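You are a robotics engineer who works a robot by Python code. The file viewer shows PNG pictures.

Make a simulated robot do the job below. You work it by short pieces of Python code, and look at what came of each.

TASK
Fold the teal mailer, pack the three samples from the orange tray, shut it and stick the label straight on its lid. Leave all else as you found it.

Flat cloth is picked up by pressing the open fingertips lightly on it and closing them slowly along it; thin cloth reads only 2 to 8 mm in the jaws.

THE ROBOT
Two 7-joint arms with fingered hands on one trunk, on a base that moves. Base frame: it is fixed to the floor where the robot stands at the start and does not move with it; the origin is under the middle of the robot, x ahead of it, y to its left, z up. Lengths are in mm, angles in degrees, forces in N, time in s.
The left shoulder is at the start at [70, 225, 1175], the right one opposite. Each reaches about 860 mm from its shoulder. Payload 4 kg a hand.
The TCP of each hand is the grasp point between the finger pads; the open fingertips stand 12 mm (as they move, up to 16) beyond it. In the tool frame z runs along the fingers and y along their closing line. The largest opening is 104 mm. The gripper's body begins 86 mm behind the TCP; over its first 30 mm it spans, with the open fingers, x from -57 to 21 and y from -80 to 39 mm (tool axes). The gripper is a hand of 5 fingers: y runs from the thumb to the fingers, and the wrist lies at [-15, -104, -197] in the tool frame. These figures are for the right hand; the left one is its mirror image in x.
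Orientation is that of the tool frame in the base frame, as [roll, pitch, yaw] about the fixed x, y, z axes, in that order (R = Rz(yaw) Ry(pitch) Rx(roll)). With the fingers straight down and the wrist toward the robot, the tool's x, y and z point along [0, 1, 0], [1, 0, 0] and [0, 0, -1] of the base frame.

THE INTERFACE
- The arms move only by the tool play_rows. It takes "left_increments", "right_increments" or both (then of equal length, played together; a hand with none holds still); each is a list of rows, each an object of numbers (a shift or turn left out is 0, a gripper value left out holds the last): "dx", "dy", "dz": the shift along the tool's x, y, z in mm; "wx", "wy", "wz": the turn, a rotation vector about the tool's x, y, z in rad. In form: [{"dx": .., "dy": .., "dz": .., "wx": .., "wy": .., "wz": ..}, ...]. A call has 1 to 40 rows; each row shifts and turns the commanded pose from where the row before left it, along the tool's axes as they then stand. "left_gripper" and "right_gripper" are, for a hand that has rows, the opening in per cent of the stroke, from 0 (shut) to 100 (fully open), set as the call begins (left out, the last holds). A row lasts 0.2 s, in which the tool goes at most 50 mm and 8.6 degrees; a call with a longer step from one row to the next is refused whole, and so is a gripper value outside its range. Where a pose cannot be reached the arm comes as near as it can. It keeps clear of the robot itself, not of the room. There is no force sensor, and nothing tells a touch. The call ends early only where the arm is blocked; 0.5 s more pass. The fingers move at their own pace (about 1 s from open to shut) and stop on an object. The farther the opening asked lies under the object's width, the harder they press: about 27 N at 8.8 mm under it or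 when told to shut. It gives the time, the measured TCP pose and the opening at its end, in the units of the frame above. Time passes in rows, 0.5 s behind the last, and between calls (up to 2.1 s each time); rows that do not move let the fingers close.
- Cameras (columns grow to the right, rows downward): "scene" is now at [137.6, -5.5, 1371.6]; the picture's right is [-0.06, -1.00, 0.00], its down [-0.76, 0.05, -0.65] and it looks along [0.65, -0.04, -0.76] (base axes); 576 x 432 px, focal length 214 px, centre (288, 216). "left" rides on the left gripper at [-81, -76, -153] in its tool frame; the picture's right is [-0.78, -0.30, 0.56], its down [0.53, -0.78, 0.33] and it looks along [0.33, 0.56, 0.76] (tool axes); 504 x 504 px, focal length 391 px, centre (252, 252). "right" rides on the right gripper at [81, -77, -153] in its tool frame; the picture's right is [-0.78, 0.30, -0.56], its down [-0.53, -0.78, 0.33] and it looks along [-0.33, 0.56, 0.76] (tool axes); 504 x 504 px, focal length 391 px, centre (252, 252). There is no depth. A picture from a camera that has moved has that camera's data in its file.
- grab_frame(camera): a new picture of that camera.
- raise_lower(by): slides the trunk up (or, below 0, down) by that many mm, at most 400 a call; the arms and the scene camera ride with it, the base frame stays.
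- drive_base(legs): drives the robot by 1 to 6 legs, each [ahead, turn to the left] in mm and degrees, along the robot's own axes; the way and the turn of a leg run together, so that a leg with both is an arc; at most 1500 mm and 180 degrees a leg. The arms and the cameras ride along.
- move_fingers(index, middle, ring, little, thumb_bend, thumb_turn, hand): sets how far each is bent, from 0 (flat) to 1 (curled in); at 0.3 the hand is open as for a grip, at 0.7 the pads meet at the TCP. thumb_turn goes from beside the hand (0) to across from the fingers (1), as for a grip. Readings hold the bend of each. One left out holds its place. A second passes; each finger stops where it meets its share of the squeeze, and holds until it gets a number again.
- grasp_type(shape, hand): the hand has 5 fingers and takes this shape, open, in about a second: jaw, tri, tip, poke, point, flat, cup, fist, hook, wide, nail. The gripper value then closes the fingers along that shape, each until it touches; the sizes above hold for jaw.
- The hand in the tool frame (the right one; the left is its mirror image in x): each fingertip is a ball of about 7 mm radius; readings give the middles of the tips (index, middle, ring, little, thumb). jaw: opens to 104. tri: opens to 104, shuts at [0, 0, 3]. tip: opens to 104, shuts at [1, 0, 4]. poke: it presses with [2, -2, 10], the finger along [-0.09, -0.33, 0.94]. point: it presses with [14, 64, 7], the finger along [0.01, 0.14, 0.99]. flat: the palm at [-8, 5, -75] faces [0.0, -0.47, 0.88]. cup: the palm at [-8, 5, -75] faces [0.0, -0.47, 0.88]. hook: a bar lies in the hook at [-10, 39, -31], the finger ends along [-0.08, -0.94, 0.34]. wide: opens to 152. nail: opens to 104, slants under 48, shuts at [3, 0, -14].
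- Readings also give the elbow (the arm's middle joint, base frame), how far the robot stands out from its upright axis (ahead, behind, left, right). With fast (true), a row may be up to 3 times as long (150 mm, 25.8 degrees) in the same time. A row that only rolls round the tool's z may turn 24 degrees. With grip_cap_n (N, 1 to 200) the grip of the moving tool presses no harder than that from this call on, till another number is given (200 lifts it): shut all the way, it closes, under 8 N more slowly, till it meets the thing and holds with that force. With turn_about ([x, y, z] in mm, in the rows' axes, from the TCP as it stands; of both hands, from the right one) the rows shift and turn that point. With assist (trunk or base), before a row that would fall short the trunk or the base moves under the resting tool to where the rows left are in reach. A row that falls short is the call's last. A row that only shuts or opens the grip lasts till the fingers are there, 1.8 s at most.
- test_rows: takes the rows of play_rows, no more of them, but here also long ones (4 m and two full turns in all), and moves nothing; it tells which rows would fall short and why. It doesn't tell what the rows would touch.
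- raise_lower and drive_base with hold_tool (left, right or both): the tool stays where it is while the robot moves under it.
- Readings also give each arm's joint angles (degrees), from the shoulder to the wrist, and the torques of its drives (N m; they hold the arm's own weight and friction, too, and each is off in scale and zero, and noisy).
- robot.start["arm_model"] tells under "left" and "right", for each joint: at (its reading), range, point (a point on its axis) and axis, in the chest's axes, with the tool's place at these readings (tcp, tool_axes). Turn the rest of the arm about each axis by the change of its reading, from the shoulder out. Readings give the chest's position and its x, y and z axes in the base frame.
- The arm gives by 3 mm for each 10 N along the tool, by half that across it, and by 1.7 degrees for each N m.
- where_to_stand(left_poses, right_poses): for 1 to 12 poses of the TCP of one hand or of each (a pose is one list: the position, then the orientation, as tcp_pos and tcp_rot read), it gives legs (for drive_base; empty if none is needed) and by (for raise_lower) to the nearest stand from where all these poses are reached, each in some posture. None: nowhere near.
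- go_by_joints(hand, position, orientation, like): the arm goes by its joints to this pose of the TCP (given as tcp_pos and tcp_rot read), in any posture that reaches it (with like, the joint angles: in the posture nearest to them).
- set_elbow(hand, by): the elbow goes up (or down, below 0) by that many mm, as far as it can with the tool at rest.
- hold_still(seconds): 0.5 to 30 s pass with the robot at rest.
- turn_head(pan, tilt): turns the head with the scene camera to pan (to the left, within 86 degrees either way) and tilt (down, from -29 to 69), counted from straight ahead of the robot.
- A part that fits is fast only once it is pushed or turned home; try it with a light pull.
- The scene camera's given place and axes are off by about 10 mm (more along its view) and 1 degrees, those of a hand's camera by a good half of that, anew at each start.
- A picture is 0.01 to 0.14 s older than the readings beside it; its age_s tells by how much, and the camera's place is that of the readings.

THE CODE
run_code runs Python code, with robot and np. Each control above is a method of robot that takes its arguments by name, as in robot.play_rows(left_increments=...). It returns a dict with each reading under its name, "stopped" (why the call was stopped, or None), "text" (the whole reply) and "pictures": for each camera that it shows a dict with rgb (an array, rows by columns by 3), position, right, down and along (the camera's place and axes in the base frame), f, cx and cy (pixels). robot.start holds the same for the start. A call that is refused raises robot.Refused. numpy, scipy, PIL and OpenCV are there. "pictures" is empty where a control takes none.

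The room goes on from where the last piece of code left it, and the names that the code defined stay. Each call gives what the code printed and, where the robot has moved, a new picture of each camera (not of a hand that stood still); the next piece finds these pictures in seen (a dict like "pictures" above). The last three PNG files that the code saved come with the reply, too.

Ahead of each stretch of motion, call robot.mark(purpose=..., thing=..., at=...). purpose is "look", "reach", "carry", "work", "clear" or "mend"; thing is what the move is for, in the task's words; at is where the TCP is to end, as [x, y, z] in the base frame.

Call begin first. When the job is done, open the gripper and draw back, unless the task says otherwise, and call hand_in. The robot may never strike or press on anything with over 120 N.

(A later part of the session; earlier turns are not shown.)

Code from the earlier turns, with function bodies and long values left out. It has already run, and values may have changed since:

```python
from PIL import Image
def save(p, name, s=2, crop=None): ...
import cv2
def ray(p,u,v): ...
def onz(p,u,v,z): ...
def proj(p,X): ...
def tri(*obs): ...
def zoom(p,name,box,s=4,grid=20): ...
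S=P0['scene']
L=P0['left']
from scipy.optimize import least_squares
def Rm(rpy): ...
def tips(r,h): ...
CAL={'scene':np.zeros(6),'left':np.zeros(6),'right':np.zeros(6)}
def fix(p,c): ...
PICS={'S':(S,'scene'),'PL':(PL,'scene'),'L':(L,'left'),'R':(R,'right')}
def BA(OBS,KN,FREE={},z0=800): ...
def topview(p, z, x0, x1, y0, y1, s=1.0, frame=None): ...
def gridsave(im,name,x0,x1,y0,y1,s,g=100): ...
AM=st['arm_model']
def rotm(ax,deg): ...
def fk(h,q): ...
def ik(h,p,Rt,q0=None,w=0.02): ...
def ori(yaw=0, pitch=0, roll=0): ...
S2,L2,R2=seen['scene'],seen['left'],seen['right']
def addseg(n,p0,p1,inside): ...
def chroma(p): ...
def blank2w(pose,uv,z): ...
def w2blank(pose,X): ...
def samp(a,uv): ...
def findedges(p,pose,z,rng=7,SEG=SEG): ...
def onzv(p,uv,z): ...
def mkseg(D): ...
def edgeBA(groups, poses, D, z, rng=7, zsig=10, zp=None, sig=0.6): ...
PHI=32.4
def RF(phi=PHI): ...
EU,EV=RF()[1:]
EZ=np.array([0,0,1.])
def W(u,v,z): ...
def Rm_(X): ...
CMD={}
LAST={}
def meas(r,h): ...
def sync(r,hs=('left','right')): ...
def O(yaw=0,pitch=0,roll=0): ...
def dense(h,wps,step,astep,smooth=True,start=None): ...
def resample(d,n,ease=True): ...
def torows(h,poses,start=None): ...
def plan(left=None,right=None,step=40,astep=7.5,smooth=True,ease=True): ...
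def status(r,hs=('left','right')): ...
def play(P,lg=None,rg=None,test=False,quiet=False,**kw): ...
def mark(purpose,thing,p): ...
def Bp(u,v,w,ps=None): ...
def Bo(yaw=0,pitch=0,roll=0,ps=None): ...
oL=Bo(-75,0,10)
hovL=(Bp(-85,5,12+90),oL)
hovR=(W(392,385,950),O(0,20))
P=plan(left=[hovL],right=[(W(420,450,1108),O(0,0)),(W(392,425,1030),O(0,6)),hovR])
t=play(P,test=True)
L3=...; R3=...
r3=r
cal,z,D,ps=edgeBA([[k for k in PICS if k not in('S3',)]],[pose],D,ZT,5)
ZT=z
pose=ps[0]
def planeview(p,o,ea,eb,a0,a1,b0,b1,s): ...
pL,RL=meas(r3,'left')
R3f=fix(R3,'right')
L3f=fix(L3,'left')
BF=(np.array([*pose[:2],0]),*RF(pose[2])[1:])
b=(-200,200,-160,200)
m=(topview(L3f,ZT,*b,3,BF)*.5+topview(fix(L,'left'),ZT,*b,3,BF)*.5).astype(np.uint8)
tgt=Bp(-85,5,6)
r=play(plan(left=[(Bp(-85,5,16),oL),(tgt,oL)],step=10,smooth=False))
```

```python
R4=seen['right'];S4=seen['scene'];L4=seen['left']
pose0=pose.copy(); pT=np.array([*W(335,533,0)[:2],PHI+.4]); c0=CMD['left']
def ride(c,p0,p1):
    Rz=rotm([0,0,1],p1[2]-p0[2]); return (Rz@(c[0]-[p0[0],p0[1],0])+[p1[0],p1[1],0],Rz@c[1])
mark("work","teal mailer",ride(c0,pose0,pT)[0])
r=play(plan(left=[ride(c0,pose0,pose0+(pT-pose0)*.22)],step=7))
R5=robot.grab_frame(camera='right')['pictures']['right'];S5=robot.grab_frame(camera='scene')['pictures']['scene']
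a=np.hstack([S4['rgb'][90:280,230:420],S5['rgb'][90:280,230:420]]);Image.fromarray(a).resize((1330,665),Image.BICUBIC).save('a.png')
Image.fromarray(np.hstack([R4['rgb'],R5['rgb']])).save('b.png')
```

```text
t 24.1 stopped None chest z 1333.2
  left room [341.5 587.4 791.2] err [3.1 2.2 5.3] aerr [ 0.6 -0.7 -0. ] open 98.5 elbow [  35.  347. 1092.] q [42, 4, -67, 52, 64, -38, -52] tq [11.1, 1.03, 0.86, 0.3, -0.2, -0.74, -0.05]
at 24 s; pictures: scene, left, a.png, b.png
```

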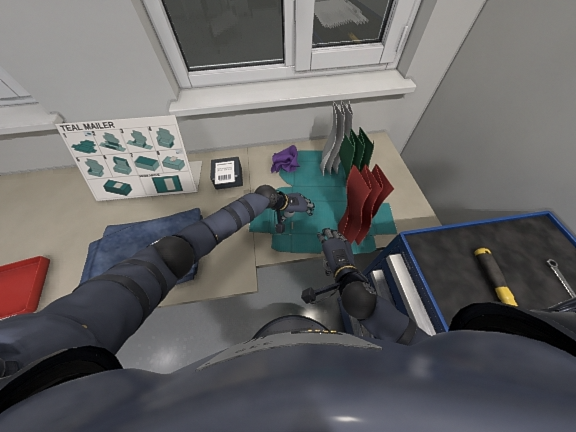

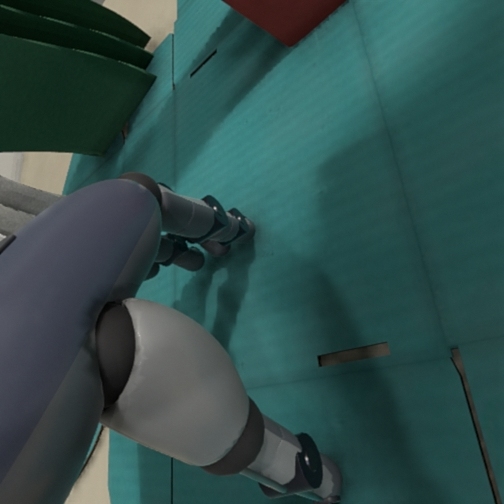

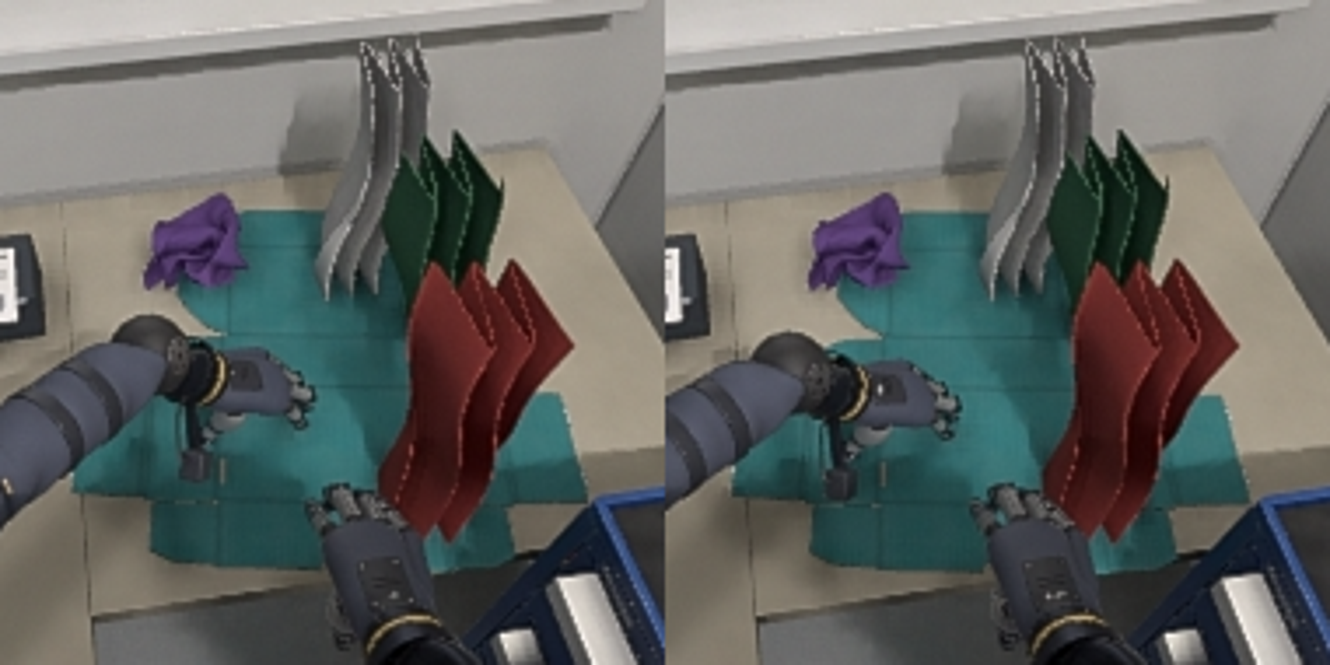

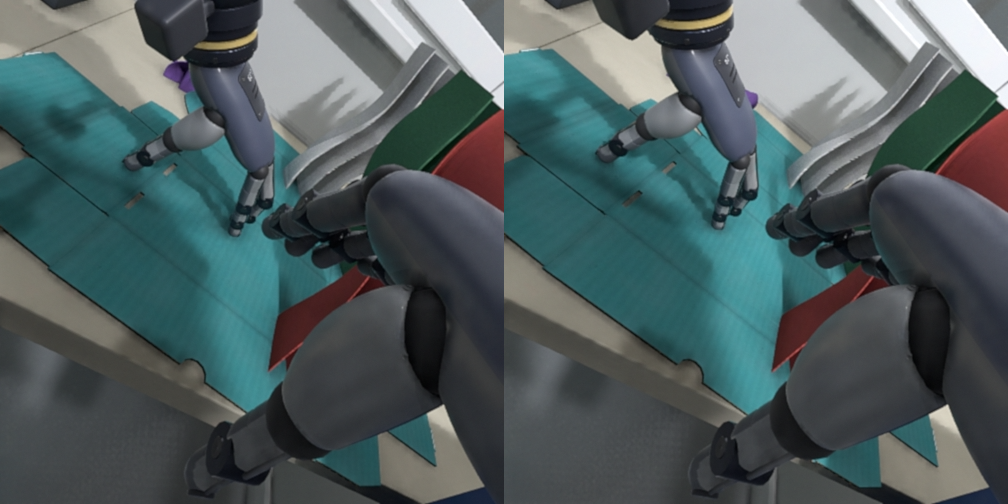

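```python
def fitpose(pics,ps,z=None,rng=8,G=None,verbose=True):
    z=z or ZT; G=G or mkseg(D); ps=np.array(ps,float)
    for rg in (rng,max(4,rng/2),3):
        E=[(p,findedges(p,ps,z,rg,G)) for p in pics]; E=[e for e in E if e[1]]
        def res(x):
            o=[]
            for p,e in E:
                ns=[k[0] for k in e];uv=np.array([k[1] for k in e])
                a=proj(p,blank2w(x,np.array([G[n][0] for n in ns]),z));c=proj(p,blank2w(x,np.array([G[n][1] for n in ns]),z))
                t=c-a;t/=np.linalg.norm(t,axis=1)[:,None];o.append(t[:,0]*(uv-a)[:,1]-t[:,1]*(uv-a)[:,0])
            return np.concatenate(o)
        s=least_squares(res,ps,loss='soft_l1',f_scale=.5);ps=s.x
    if verbose: print('pose room',Rm_([ps[0],ps[1],0])[:2].round(1),'rel',round(ps[2]-PHI,2),'n',[len(e[1]) for e in E],'rms',np.sqrt((s.fun**2).mean()).round(2))
    return ps
fitpose([fix(R4,'right'),fix(S4,'scene')],pose0)
pose=fitpose([fix(R5,'right'),fix(S5,'scene')],pose0+(pT-pose0)*.06)
def jac(h,q):
    m=AM[h];Rr=np.eye(3);t=np.zeros(3);P=[];A=[]
    for i in range(7):
        p=np.array(m['point'][i]);P.append(Rr@p+t);A.append(Rr@np.array(m['axis'][i]))
        Ri=rotm(m['axis'][i],q[i]-m['at'][i]); t=Rr@(p-Ri@p)+t; Rr=Rr@Ri
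    x=Rr@np.array(m['tcp'])+t
    return np.array([np.concatenate([np.cross(a,x-p)/1000,a]) for a,p in zip(A,P)]).T
for q,tq in (([43,-3,-62,41,67,-40,-62],[12.14,-1.82,0.4,1.23,-0.21,0.06,-0.07]),([42,4,-67,52,64,-38,-52],[11.1,1.03,0.86,0.3,-0.2,-0.74,-0.05])):
    J=jac('left',q);d=np.array([17.4,-3.6,2.2,3.4,.45,.55,-.05])-tq
    w=np.array([1,1,1.5,1.5,5,5,5]); print('force on hand (ahead,left,up)',np.linalg.lstsq(J[:3].T*w[:,None],d*w,rcond=None)[0].round(1))
zoom(R5,'a.png',(0,0,260,260),4.5,0)
zoom(seen['left'],'b.png',(180,150,504,504),3,0)
```

```text
pose room [445.  581.6] rel -9.88 n [40, 22] rms 0.56
pose room [440.7 581.7] rel -9.97 n [30, 24] rms 0.62
force on hand (ahead,left,up) [-0.9  1.3 10.7]
force on hand (ahead,left,up) [ 1.5 -3.5  8.1]
at 24 s; pictures: a.png, b.png
```

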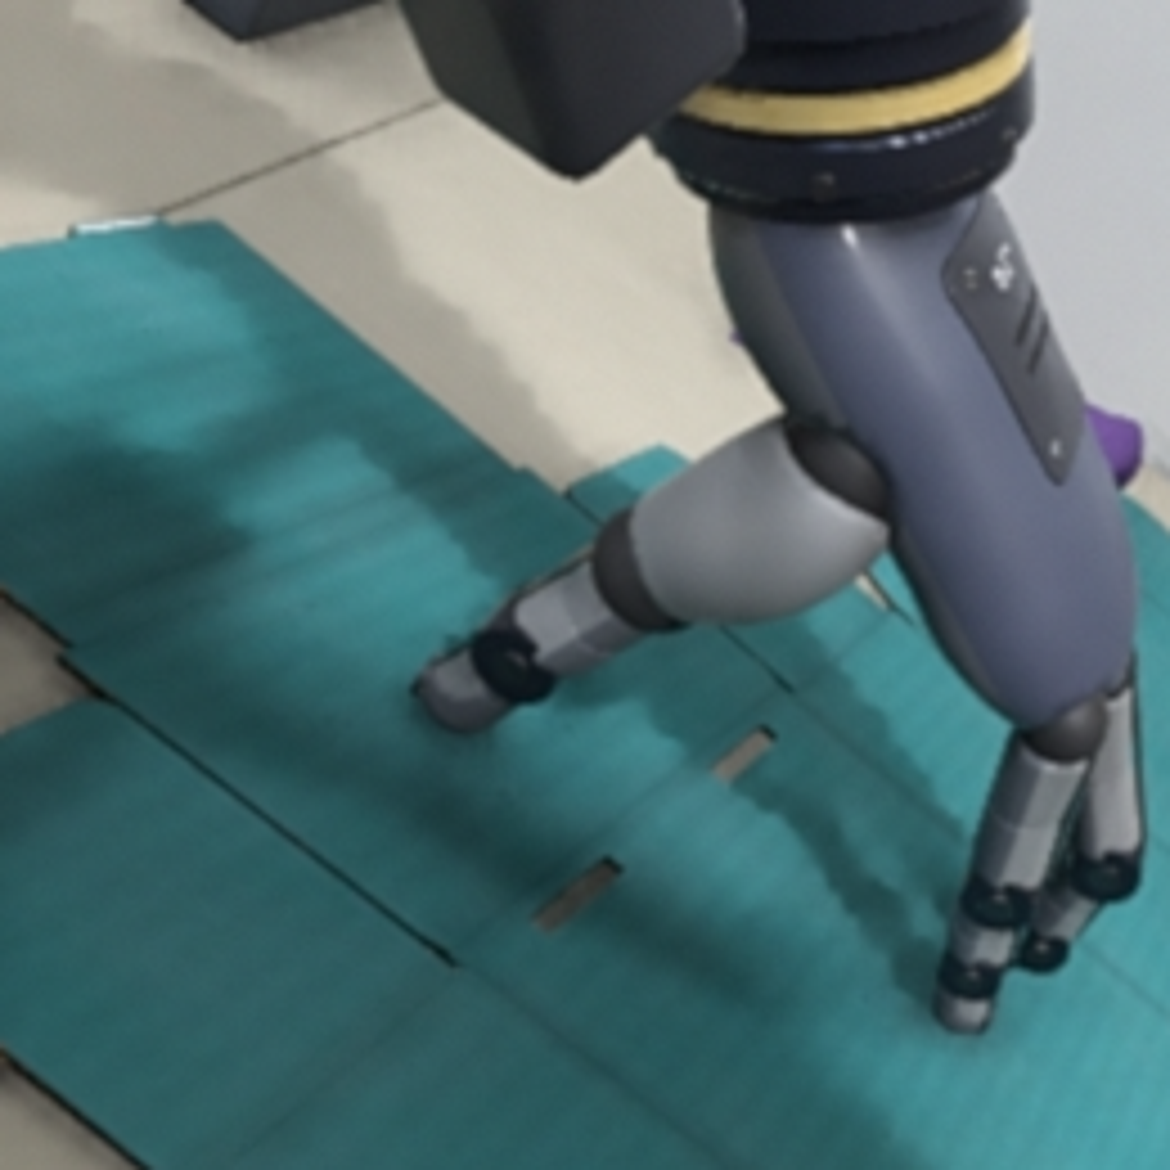

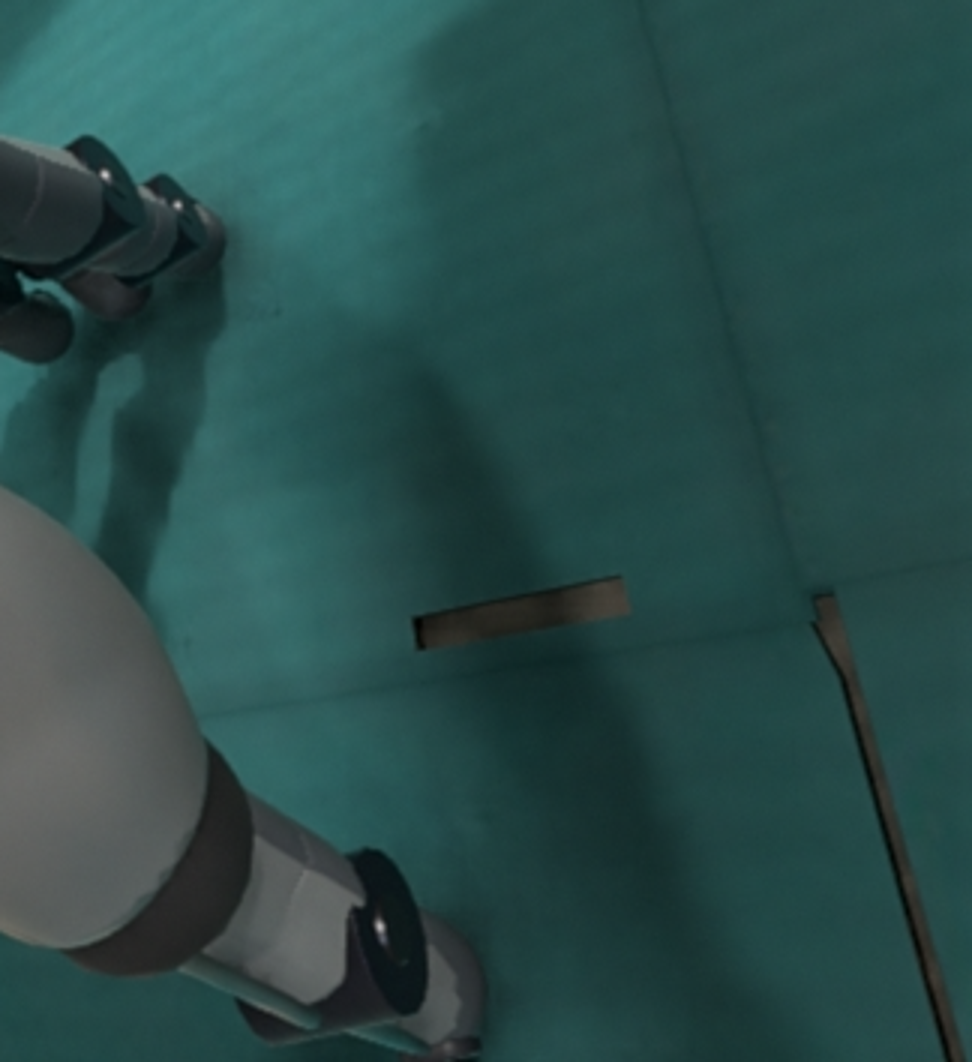

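```python
print(LAST['r']['left_fingertips'])
ZB=781.0; ZT=ZB   # blank top, from touch and pictures
IDXL=np.array([-6,58.4,2.4]); THL=np.array([.5,-59.8,2.1])
def at(tip,X,Rr): return (np.asarray(X,float)-Rr@tip,Rr)
oL=Bo(-75,-0.5,10)
a0=at(IDXL,Bp(-109,36,8.3+7),oL); a1=at(IDXL,Bp(-109,36,8.3-5),oL); a2=at(IDXL,Bp(-118,30,8.3-5),oL)
up=(CMD['left'][0]+[0,0,13],CMD['left'][1])
pose0=pose.copy()
P=plan(left=[up,a0],step=20,smooth=3,ease=False)
CM=dict(CMD); CMD['left']=a0
P2=plan(left=[a1,a2,ride(a2,pose0,pose0+(pT-pose0)*.25)],step=6,smooth=False,ease=False); CMD.update(CM)
P={'left':P['left']+P2['left']}
t=play(P,test=True)
if 'short' not in t['text']:
    mark("mend","teal mailer",ride(a2,pose0,pT)[0])
    r=play(P)
    R5=robot.grab_frame(camera='right')['pictures']['right'];S5=robot.grab_frame(camera='scene')['pictures']['scene']
    print(r['left_fingertips'])
```

```text
[[-6.0, 58.4, 2.4], [10.1, 61.8, 4.5], [28.1, 60.3, 0.3], [43.5, 56.9, -19.5], [-0.7, -60.3, 0.8]]
15 rows: every row is in reach
left fingertips at the last pose, as now bent (base frame): [[681.0, 77.0, 783.0], [695.0, 85.0, 785.0], [707.0, 96.0, 792.0], [714.0, 106.0, 813.0], [608.0, 170.0, 787.0]]
t 27.6 stopped None chest z 1333.2
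  left room [247.  614.8 790.6] err [4.5 2.7 2.4] aerr [ 0.3 -1.2  0.1] open 92.9 elbow [ -23.  341. 1094.] q [41, 14, -61, 55, 73, -42, -64] tq [13.2, 2.51, 1.43, 0.18, -0.55, -0.41, -0.08]
[[-5.4, 56.3, 3.2], [10.7, 58.3, 3.6], [28.1, 60.3, 0.3], [43.5, 56.9, -19.5], [0.9, -60.0, 0.9]]
at 28 s; pictures: scene, left
```

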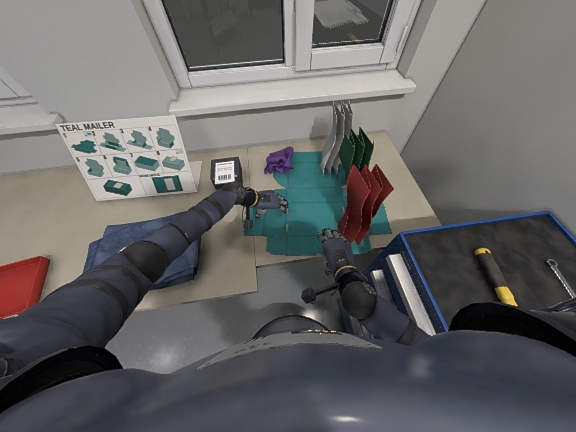

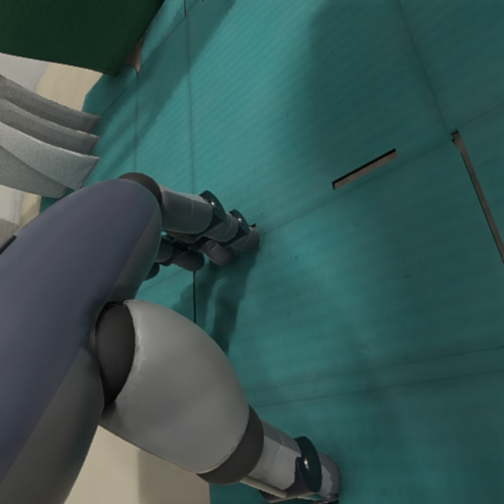

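```python
L5=seen['left']
pose=fitpose([fix(R5,'right'),fix(S5,'scene')],pose0+(pT-pose0)*.22)
b=(100,780,350,1060)
A=topview(fix(S4,'scene'),ZT,*b,1,RF());B=topview(fix(S5,'scene'),ZT,*b,1,RF())
gridsave(A,'t1.png',*b,1,50);gridsave(B,'t2.png',*b,1,50)
Image.fromarray(np.hstack([np.array(Image.open('t1.png')),np.array(Image.open('t2.png'))])).save('a.png')
Image.fromarray(np.hstack([R4['rgb'],R5['rgb']])).resize((1411,705),Image.BICUBIC).save('b.png')
import os; os.remove('t1.png');os.remove('t2.png')
```

```text
pose room [421.5 576.4] rel -7.86 n [45, 40] rms 0.85
at 28 s; pictures: a.png, b.png
```

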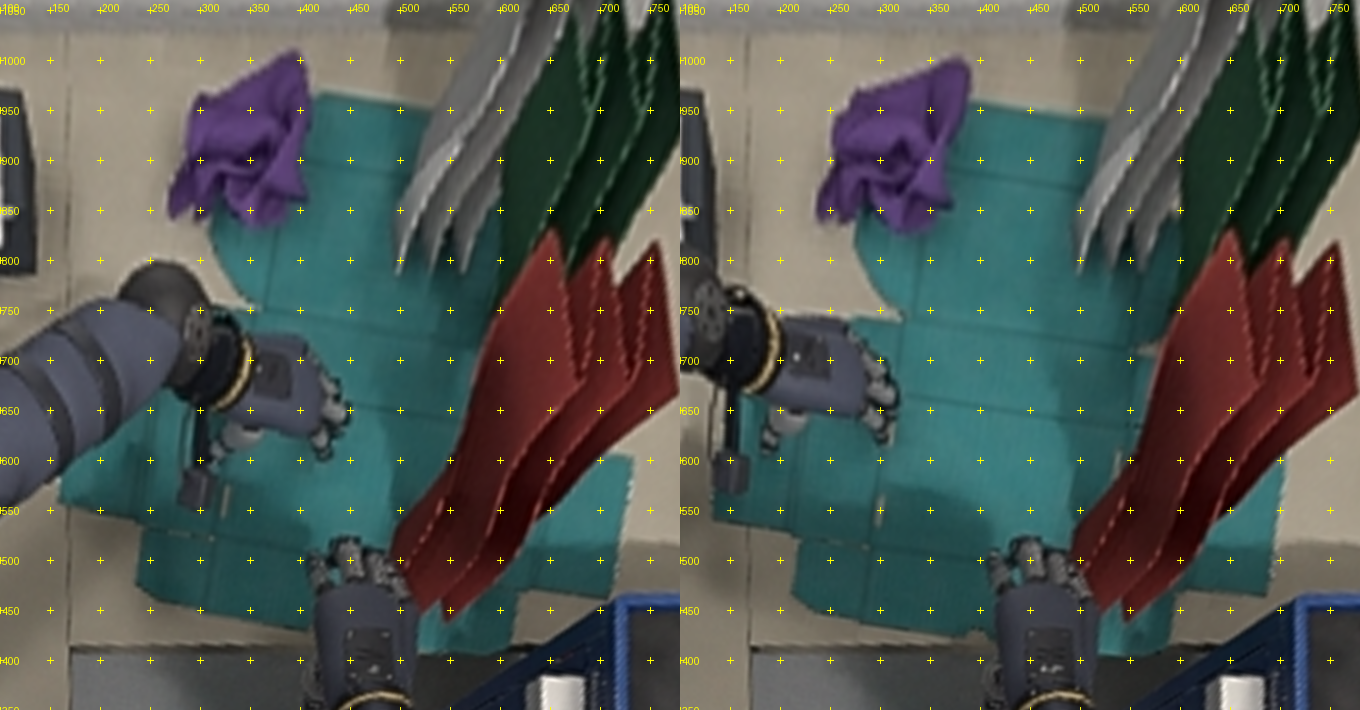

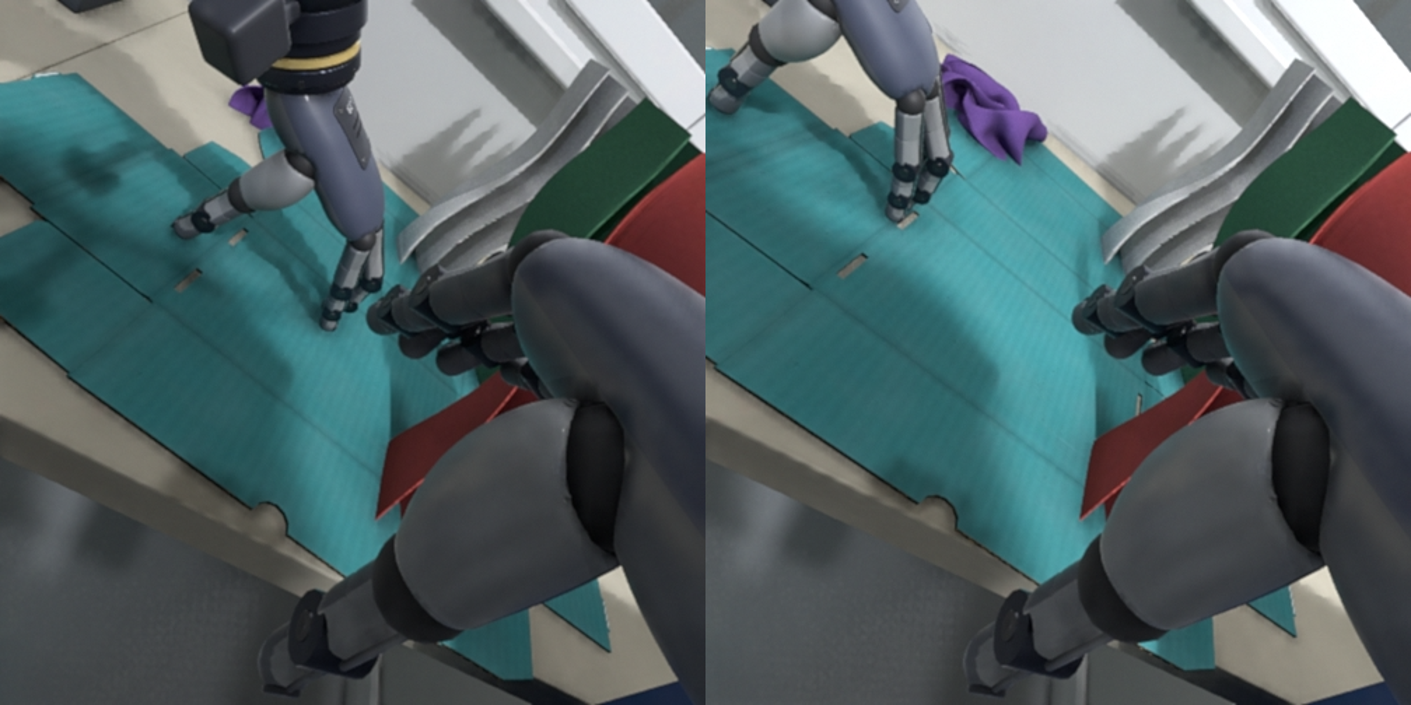

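```python
r=LAST['r']
L5f=fix(L5,'left')
print(w2blank(pose,tips(r,'left')).round(1),tips(r,'left')[:,2].round(1))
# slot ends and corner as seen by the left camera
for n,uv in (('near slot far end',(333.5,185)),('near slot near end',(395,153.5)),('corner',(455,133))):
    print(n,w2blank(pose,onz(L5f,*uv,ZT)).round(1))
zoom(L5,'a.png',(180,120,420,300),5,20)
R2f=fix(R2,'right');S2f=fix(S2,'scene');Sf=fix(S,'scene');L2f=fix(L2,'left');Lf=fix(L,'left')
# purple cloth at the start
for n,a,b_ in (('tip front-left',(205,134),(414,151)),('tip right',(251,42),(489,80))):
    print(n,Rm_(tri((Lf,*a),(L2f,*b_))[0]).round())
print('red top left',Rm_(tri((R2f,215,177),(Sf,311,124.5))[0]).round(), tri((R2f,215,177),(Sf,311,124.5))[1])
print('red top front',Rm_(tri((R2f,193,301),(Sf,338.5,135))[0]).round(), tri((R2f,193,301),(Sf,338.5,135))[1])
L3f=fix(L3,'left')
for uv in ((381,134),(485,71)): print('red foot',Rm_(onz(L3f,*uv,ZT)).round())
for uv in ((165,164),(181,176)): print('grey foot',Rm_(onz(R2f,*uv,ZT)).round())
print('green foot',Rm_(onz(L3f,232,140,ZT)).round())
```

```text
[[-122.6   24.7]
 [-125.    40.6]
 [-127.6   57.1]
 [-134.3   67.3]
 [-236.2   -1. ]] [787.2 789.6 796.  818.1 789.2]
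near slot far end [[-115.4  -27. ]]
near slot near end [[-115.8  -57.6]]
corner [[-120.4  -80.8]]
tip front-left [271. 840. 783.]
tip right [412. 868. 774.]
red top left [ 513.  595. 1035.] [array([ 0.3, -1.7]), array([0.3, 0.3])]
red top front [ 531.  494. 1038.] [array([-0.1, -1.2]), array([0.3, 0.1])]
red foot [497. 531. 781.]
red foot [487. 461. 781.]
grey foot [501. 787. 781.]
grey foot [530. 784. 781.]
green foot [609. 656. 781.]
at 28 s; pictures: a.png
```

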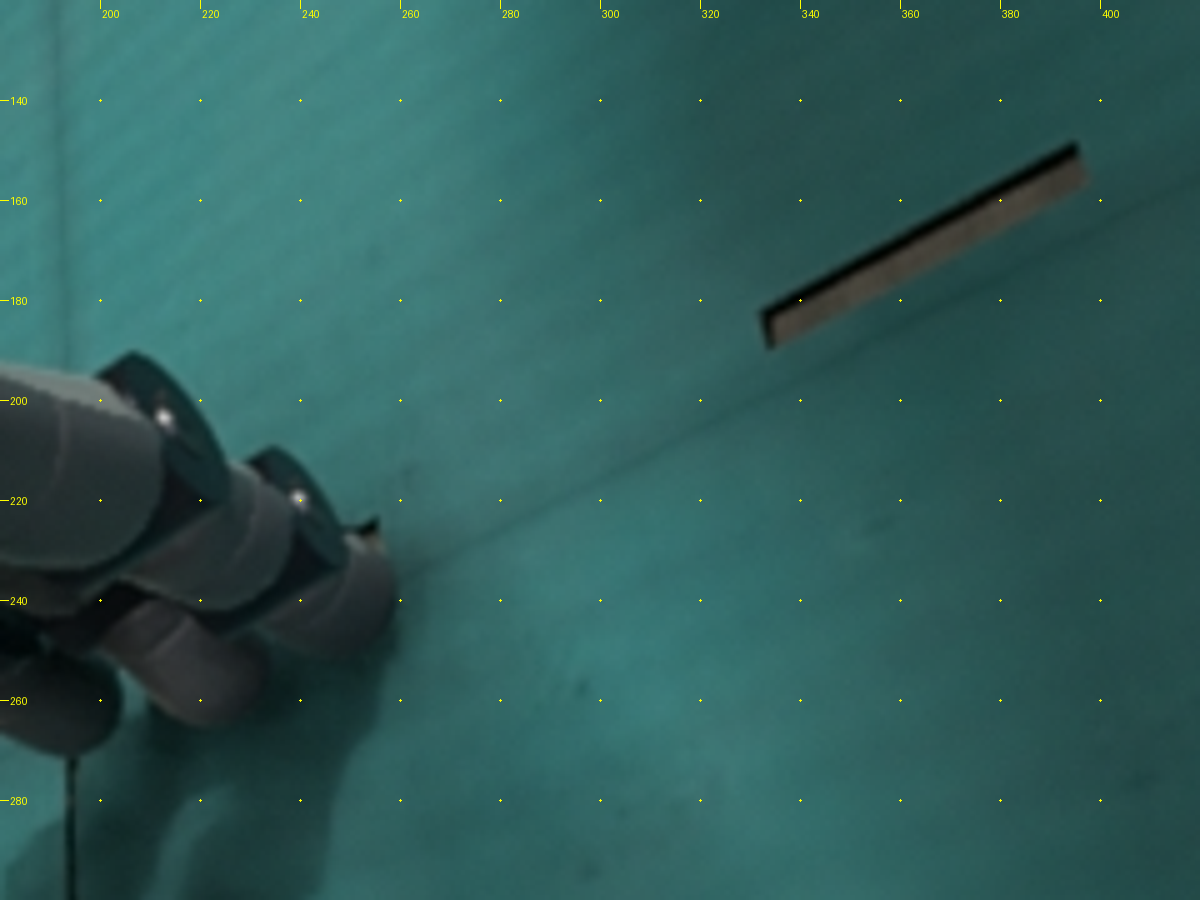

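```python
X,e=tri((Sf,319.8,71),(S2f,409,98),(R2f,476,143));print('sill',Rm_(X).round(),e)
zoom(S5,'a.png',(240,120,330,200),10,10)
zoom(R5,'b.png',(140,20,280,140),7,20)
def ikroom(h,X,Rr,base,cz,q0=None):
    Rz=rotm([0,0,1],base[2]); c=W(base[0],base[1],cz)
    q,e=ik(h,Rz.T@(X-c),Rz.T@Rr,q0 if q0 is not None else LAST['r'][h+'_joint angles']); P=fk(h,q)[2]
    print(h,q.round(),round(e,1),'elbow',Rm_(Rz@P[3]+c).round(),'wrist',Rm_(Rz@P[5]+c).round())
for cz in (1333,1230):
    ikroom('right',W(305,880,890),O(10,25),(255,161,29.8),cz)
    ikroom('right',W(305,880,797),O(10,25),(255,161,29.8),cz)
    ikroom('right',W(340,915,800),O(10,25),(255,161,29.8),cz)
```

```text
sill [ 921. 1015. 1021.] [array([-1. , -0.9]), array([0.6, 0.9]), array([-0.3,  1.1])]
right [ 39.   3. -44.  53. -12. -27.  46.] 0.0 elbow [ 493.  438. 1084.] wrist [ 351.  707. 1025.]
right [ 46. -15.  21.   8. -16.   7. -15.] 3.5 elbow [ 414.  468. 1125.] wrist [352. 705. 934.]
right [ 49. -11.  11.   7. -23.   5.   4.] 22.5 elbow [ 434.  480. 1134.] wrist [388. 724. 948.]
right [ 40.   6. -41.  71.  -1. -44.  34.] 0.0 elbow [513. 445. 989.] wrist [ 351.  707. 1025.]
right [ 39.   3. -44.  55. -11. -29.  45.] 0.0 elbow [497. 438. 981.] wrist [351. 707. 932.]
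right [ 45.   4. -46.  45.  -3. -22.  41.] 0.0 elbow [ 502.  463. 1007.] wrist [386. 742. 935.]
at 28 s; pictures: a.png, b.png
```

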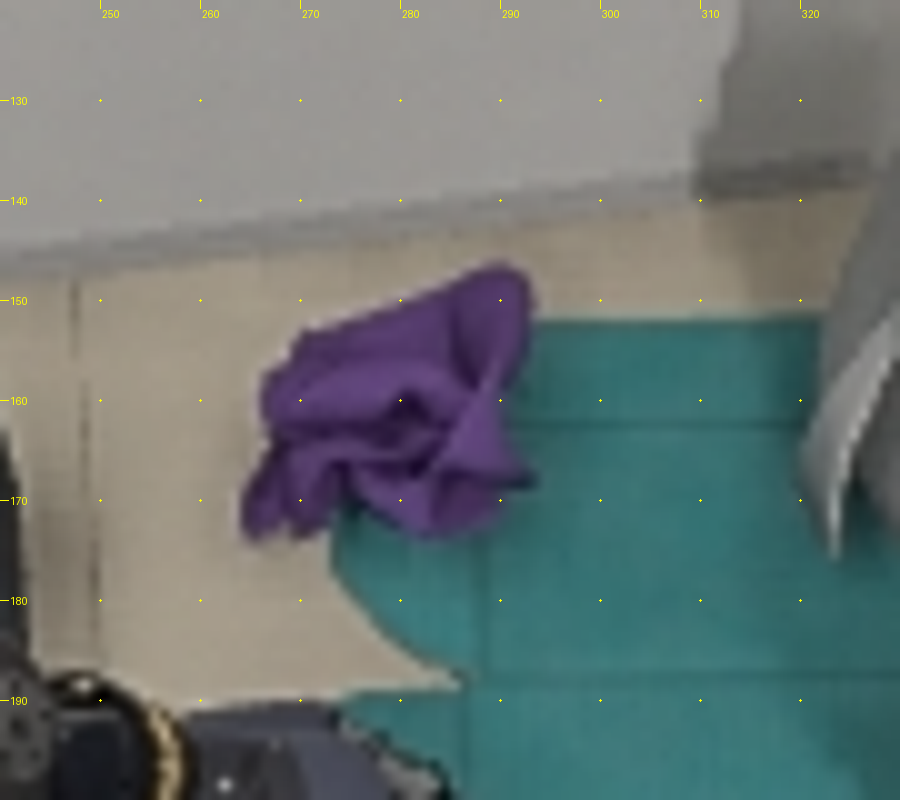

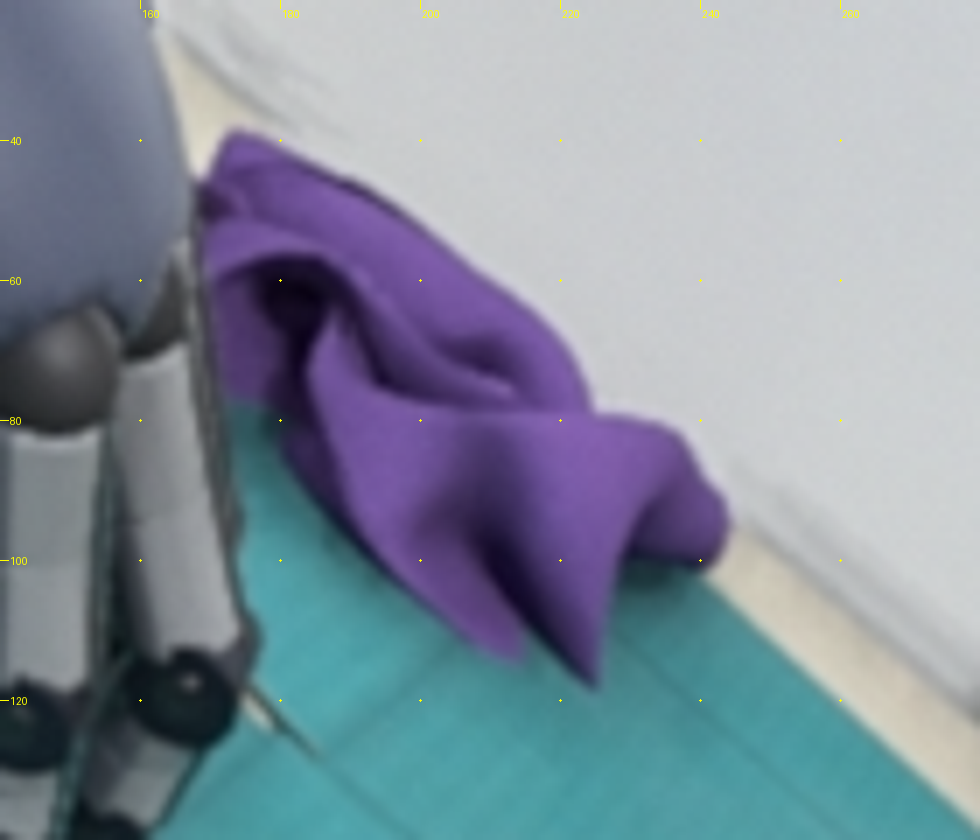

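```python
pose=np.array([*(W(421.5,574.2,0)[:2]),PHI-7.86])
pose0=pose.copy(); c0=(CMD['left'][0]+[0,0,-2.5],CMD['left'][1])
p1=np.array([*(W(399,503,0)[:2]),PHI-7.86])
c1=ride(c0,pose0,p1)
P={'left':[c0,c1,c1]}
t=play(P,test=True)
mark("carry","teal mailer",c1[0])
r=play(P,fast=True)
R6=robot.grab_frame(camera='right')['pictures']['right'];S6=robot.grab_frame(camera='scene')['pictures']['scene']
pose=fitpose([fix(R6,'right'),fix(S6,'scene')],p1,rng=12)
print(w2blank(pose,tips(r,'left')).round(1),tips(r,'left')[:,2].round(1))
b=(50,750,280,1060)
gridsave(topview(fix(S6,'scene'),ZT,*b,1.3,RF()),'a.png',*b,1.3,50)
```

```text
3 rows: every row is in reach
left fingertips at the last pose, as now bent (base frame): [[605.0, 61.0, 779.0], [622.0, 68.0, 782.0], [635.0, 77.0, 789.0], [642.0, 87.0, 811.0], [537.0, 150.0, 785.0]]
t 31.2 stopped None chest z 1332.7
  left room [223.4 543.1 792.7] err [3.3 2.2 7. ] aerr [ 0.4 -1.   0.4] open 94.5 elbow [ -92.  303. 1086.] q [34, 26, -65, 76, 63, -39, -49] tq [7.64, 2.45, 0.25, -0.06, -0.06, -1.02, -0.2]
pose room [390.8 507.8] rel -7.84 n [9, 32] rms 0.57
[[-123.5   22.4]
 [-117.7   38.8]
 [-120.4   55.2]
 [-127.1   65.4]
 [-228.7   -3.4]] [787.4 791.7 798.1 820.2 791.4]
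at 32 s; pictures: scene, left, a.png
```

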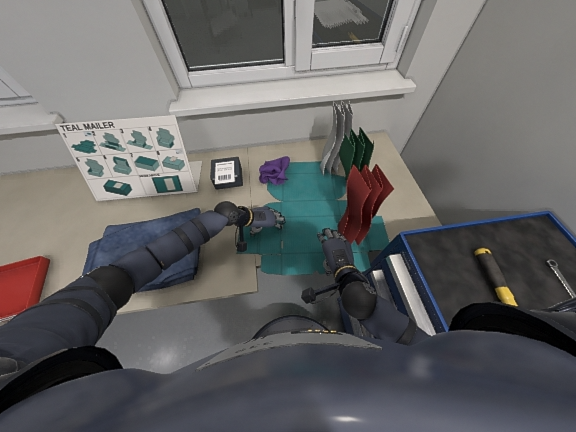

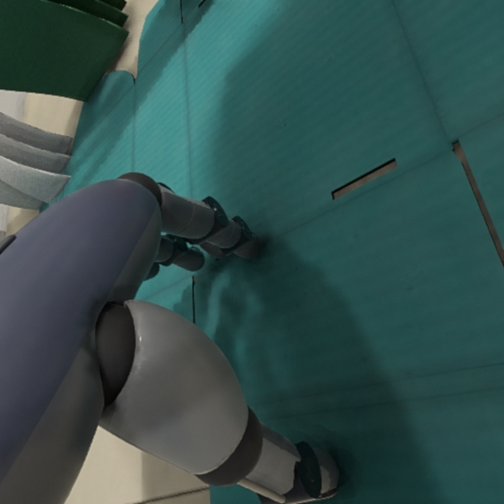

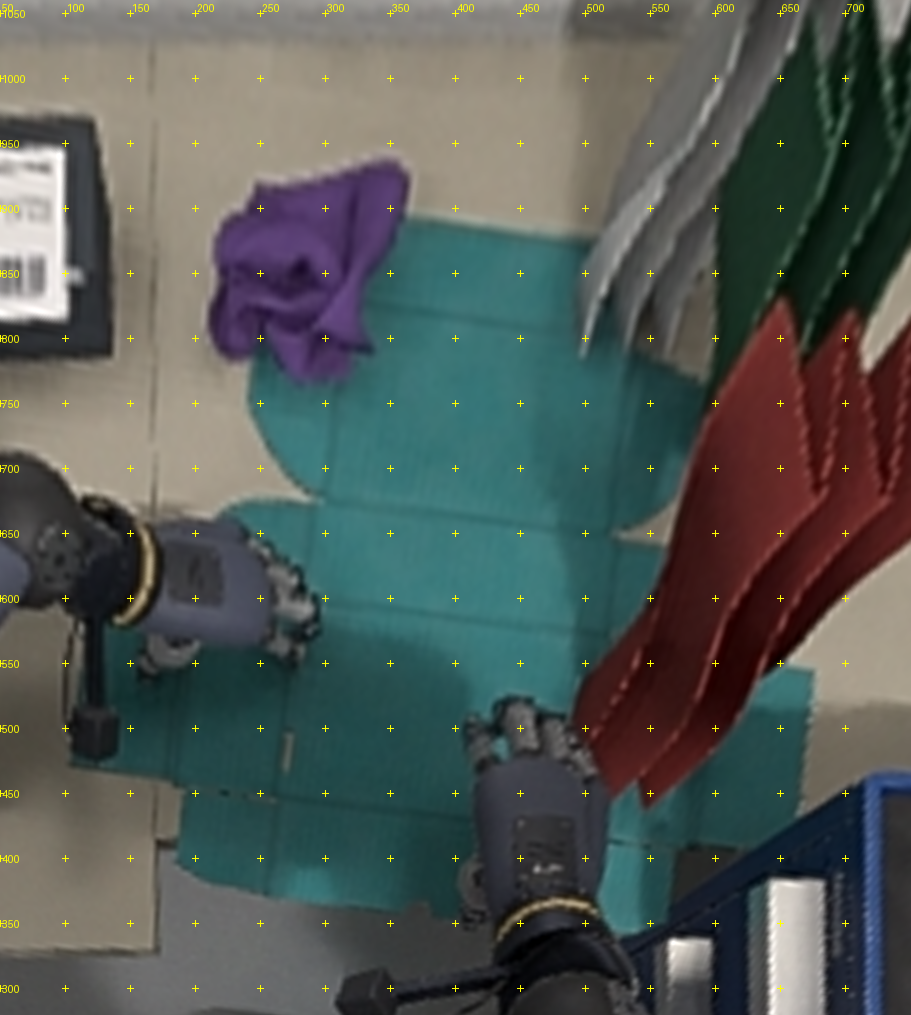

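```python
hov=(W(283,815,895),O(10,10))
mark("mend","purple cloth lying on the teal mailer",W(283,815,797))
P=plan(left=[(CMD['left'][0]+[0,0,2.5],CMD['left'][1])],right=[(W(395,450,960),O(5,15)),(W(385,590,985),O(10,12))])
r=play(P)
cl=CMD['left']
r=robot.drive_base(legs=[[70,25]],hold_tool='both'); print(r['stopped'],r['robot x, y, heading'],Rm_([*r['robot x, y, heading'][:2],0]).round()); LAST['r']=r; status(r); sync(r,['right'])
P=plan(right=[(W(310,770,960),O(10,10)),hov])
t=play(P,test=True)
```

```text
t 34.1 stopped None chest z 1332.0
  left room [221.6 546.4 792.6] err [1.6 5.6 4.4] aerr [ 0.4 -0.6  0.5] open 89.9 elbow [ -90.  304. 1084.] q [34, 26, -65, 76, 63, -40, -48] tq [8.88, 2.08, 0.68, 0.8, 0.19, -0.61, -0.13]
  right room [384.6 587.7 985.3] err [-0.4 -2.3  0.3] aerr [-0. -0.  0.] open 103.7 elbow [ 594.  217. 1046.] q [20, 22, -32, 111, 9, -70, 27] tq [12.28, 0.83, 3.89, 4.74, -0.35, 0.94, 0.05]
None [219.8, -144.3, 54.4] [240. 108.   0.]
t 39.0 stopped None chest z 1332.3
  left room [220.2 545.4 791.7] err [0.2 4.6 3.5] aerr [ 0.2 -0.8 -0.2] open 92.9 elbow [ -67.  276. 1069.] q [36, 2, -75, 67, 61, -46, -57] tq [9.85, -3.89, 1.26, 2.33, 0.19, 0.14, -0.01]
  right room [385.5 588.6 986.8] err [ 0.5 -1.4  1.8] aerr [ 0.1 -0.1  0. ] open 103.7 elbow [ 666.  255. 1109.] q [-28, 43, 2, 140, 5, -66, 47] tq [2.85, 4.37, 3.93, 4.12, -0.49, 0.6, -0.02]
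9 rows: every row is in reach
right fingertips at the last pose, as now bent (base frame): [[878.0, 240.0, 901.0], [891.0, 228.0, 901.0], [902.0, 215.0, 904.0], [908.0, 201.0, 923.0], [797.0, 158.0, 882.0]]
at 39 s; pictures: scene, right
```

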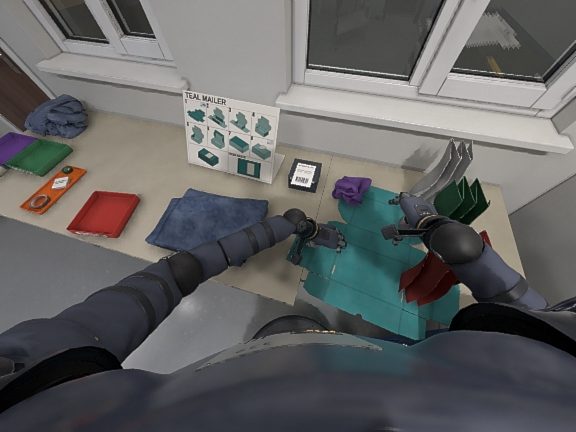

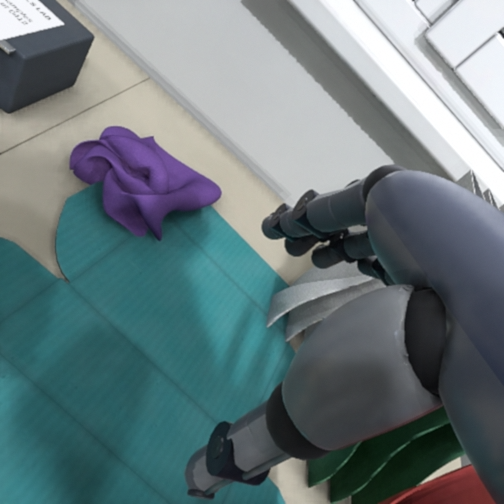

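```python
R7=fix(seen['right'],'right');S7=fix(seen['scene'],'scene');S6f=fix(S6,'scene');R6f=fix(R6,'right')
def purple(p):
    a=p['rgb'].astype(int); m=((a[...,2]-a[...,1]>18)&(a[...,0]-a[...,1]>10)).astype(np.uint8)
    m=cv2.morphologyEx(m,cv2.MORPH_CLOSE,np.ones((3,3),np.uint8)); n,lab,stt,_=cv2.connectedComponentsWithStats(m)
    return lab
def hull(pics,fn,lo,hi,st=4):
    g=np.stack(np.meshgrid(*[np.arange(a,b,st) for a,b in zip(lo,hi)],indexing='ij'),-1).reshape(-1,3).astype(float)
    X=g[:,:1]*EU+g[:,1:2]*EV+g[:,2:]*EZ; ok=np.ones(len(g),bool)
    for p in pics:
        m=fn(p)>0; uv=proj(p,X).astype(int); ins=(uv[:,0]>=0)&(uv[:,1]>=0)&(uv[:,0]<m.shape[1])&(uv[:,1]<m.shape[0])
        v=np.ones(len(g),bool); v[ins]=m[uv[ins,1],uv[ins,0]]; ok&=v
    return g[ok]
g=hull([R7,S7,S6f],purple,(150,700,782),(450,1020,870));print('now',g.mean(0).round(),g.min(0),g.max(0))
g0=hull([Lf,Sf,S2f,L2f,R2f],purple,(150,700,782),(450,1020,870));print('start',g0.mean(0).round(),g0.min(0),g0.max(0))
pose=fitpose([R7,S7],pose)
b=(150,450,700,980)
gridsave(topview(R7,800,*b,3,RF()),'a.png',*b,3,20)
```

```text
now [281. 816. 819.] [214. 708. 782.] [358. 928. 866.]
start [343. 880. 813.] [274. 776. 782.] [ 406. 1004.  866.]
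pose room [389.1 507.9] rel -7.07 n [27, 23] rms 0.52
at 39 s; pictures: a.png
```

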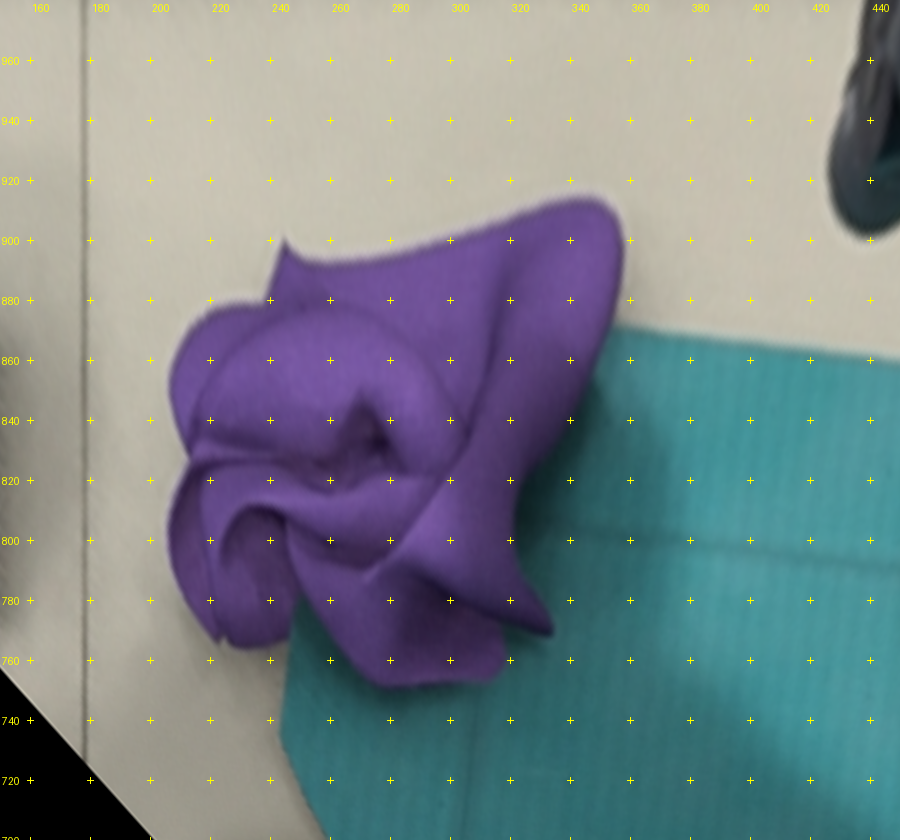

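```python
oc=O(8,6); gp=W(274,824,800)
mark("reach","purple cloth lying on the teal mailer",gp)
P=plan(right=[(W(305,770,950),oc),(W(274,822,880),oc),(gp,oc)],step=32)
t=play(P,test=True)
if 'short' not in t['text']:
    r=play(P)
    r=play({'right':[CMD['right']]},rg=0,grip_cap_n=15)
    mark("carry","purple cloth",gp+W(15,10,100))
    r=play(plan(right=[(gp+W(15,10,100),O(8,8))],step=25))
```

```text
13 rows: every row is in reach
right fingertips at the last pose, as now bent (base frame): [[883.0, 252.0, 802.0], [895.0, 239.0, 801.0], [905.0, 226.0, 805.0], [912.0, 212.0, 824.0], [798.0, 171.0, 791.0]]
t 42.8 stopped None chest z 1332.4
  right room [273.  824.7 802.4] err [-1.   0.7  2.4] aerr [-0.2 -0.   0.2] open 103.7 elbow [ 455.  443. 1061.] q [27, 19, -24, 59, 4, -42, 36] tq [15.22, 2.08, 2.64, 3.98, -0.12, 0.51, -0.06]
t 43.8 stopped None chest z 1332.4
  right room [272.4 825.7 803.2] err [-1.6  1.7  3.2] aerr [-0.3 -0.   0.2] open 79.9 elbow [ 455.  443. 1061.] q [27, 19, -24, 59, 4, -42, 36] tq [15.5, 2.64, 2.85, 4.55, -0.24, 0.89, 0.01]
t 45.6 stopped None chest z 1332.3
  right room [290.3 835.3 899.4] err [ 1.3  1.3 -0.6] aerr [-0.1  0.4  0.1] open 26.7 elbow [ 492.  450. 1071.] q [26, 26, -21, 78, 9, -55, 33] tq [16.17, 3.31, 4.11, 4.58, -0.21, 0.66, -0.04]
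at 46 s; pictures: scene, right
```

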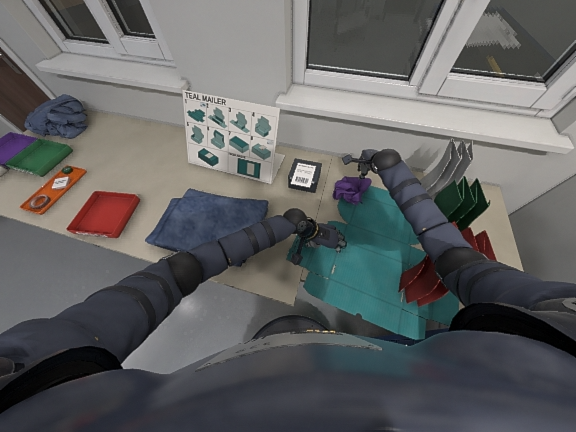

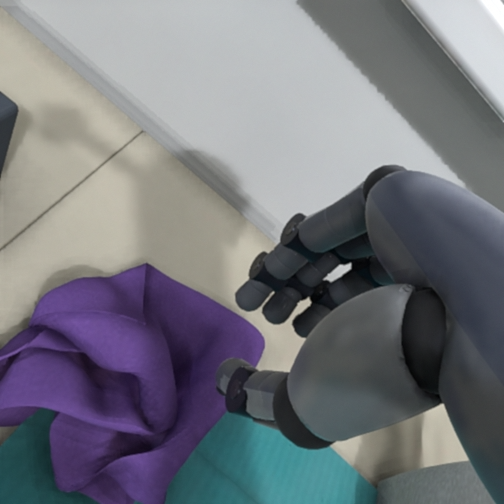

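```python
print(r['text'])
R8=fix(seen['right'],'right')
b=(150,450,700,980)
gridsave(topview(R8,800,*b,3,RF()),'a.png',*b,3,20)
```

```text
time_s: 45.6
left_tcp_pos: [578.1, 104.5, 793.5]
left_tcp_rot: [179.3, -10.2, 40.0]
left_opening: 94.5
left_shape: jaw
left_bend: [0.37, 0.3, 0.3, 0.3, 0.35, 0.97]
left_fingertips: [[-6.2, 49.5, 5.1], [11.5, 59.3, 4.6], [28.1, 60.3, 0.3], [43.5, 56.9, -19.5], [0.1, -58.4, 0.7]]
left_joint angles: [36.1, 2.6, -74.8, 66.9, 61.1, -45.7, -57.5]
left_joint torques: [13.34, -2.97, 2.5, 2.04, 0.09, 0.24, -0.02]
left_elbow: [197.5, 204.5, 1069.1]
right_tcp_pos: [860.8, 202.5, 899.4]
right_tcp_rot: [172.0, -0.4, 130.5]
right_opening: 26.7
right_shape: jaw
right_bend: [0.63, 0.62, 0.62, 0.56, 0.57, 1.0]
right_fingertips: [[5.8, 16.1, 4.3], [-12.0, 18.0, 4.2], [-27.0, 17.2, 0.2], [-42.0, 28.4, -12.5], [-0.4, -23.5, 2.4]]
right_joint angles: [25.7, 26.0, -21.0, 77.6, 9.1, -55.1, 33.1]
right_joint torques: [16.17, 3.31, 4.11, 4.58, -0.21, 0.66, -0.04]
right_elbow: [643.2, -174.0, 1071.4]
right joints allow a turn about the tool's z of: [100.0, -100.0]
trunk travel left (down, up): [-828.0, 112.0]
robot x, y, heading: [219.8, -144.3, 54.4]
stands out: [703.0, 270.0, 308.0, 436.0]
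chest position: [220.5, -143.5, 1332.3]
chest axes: [[0.5819, 0.8133, 0.0002], [-0.8133, 0.5819, 0.0001], [0.0, -0.0002, 1.0]]
head pan, tilt: [-5.0, 58.1]
at 46 s; pictures: a.png
```

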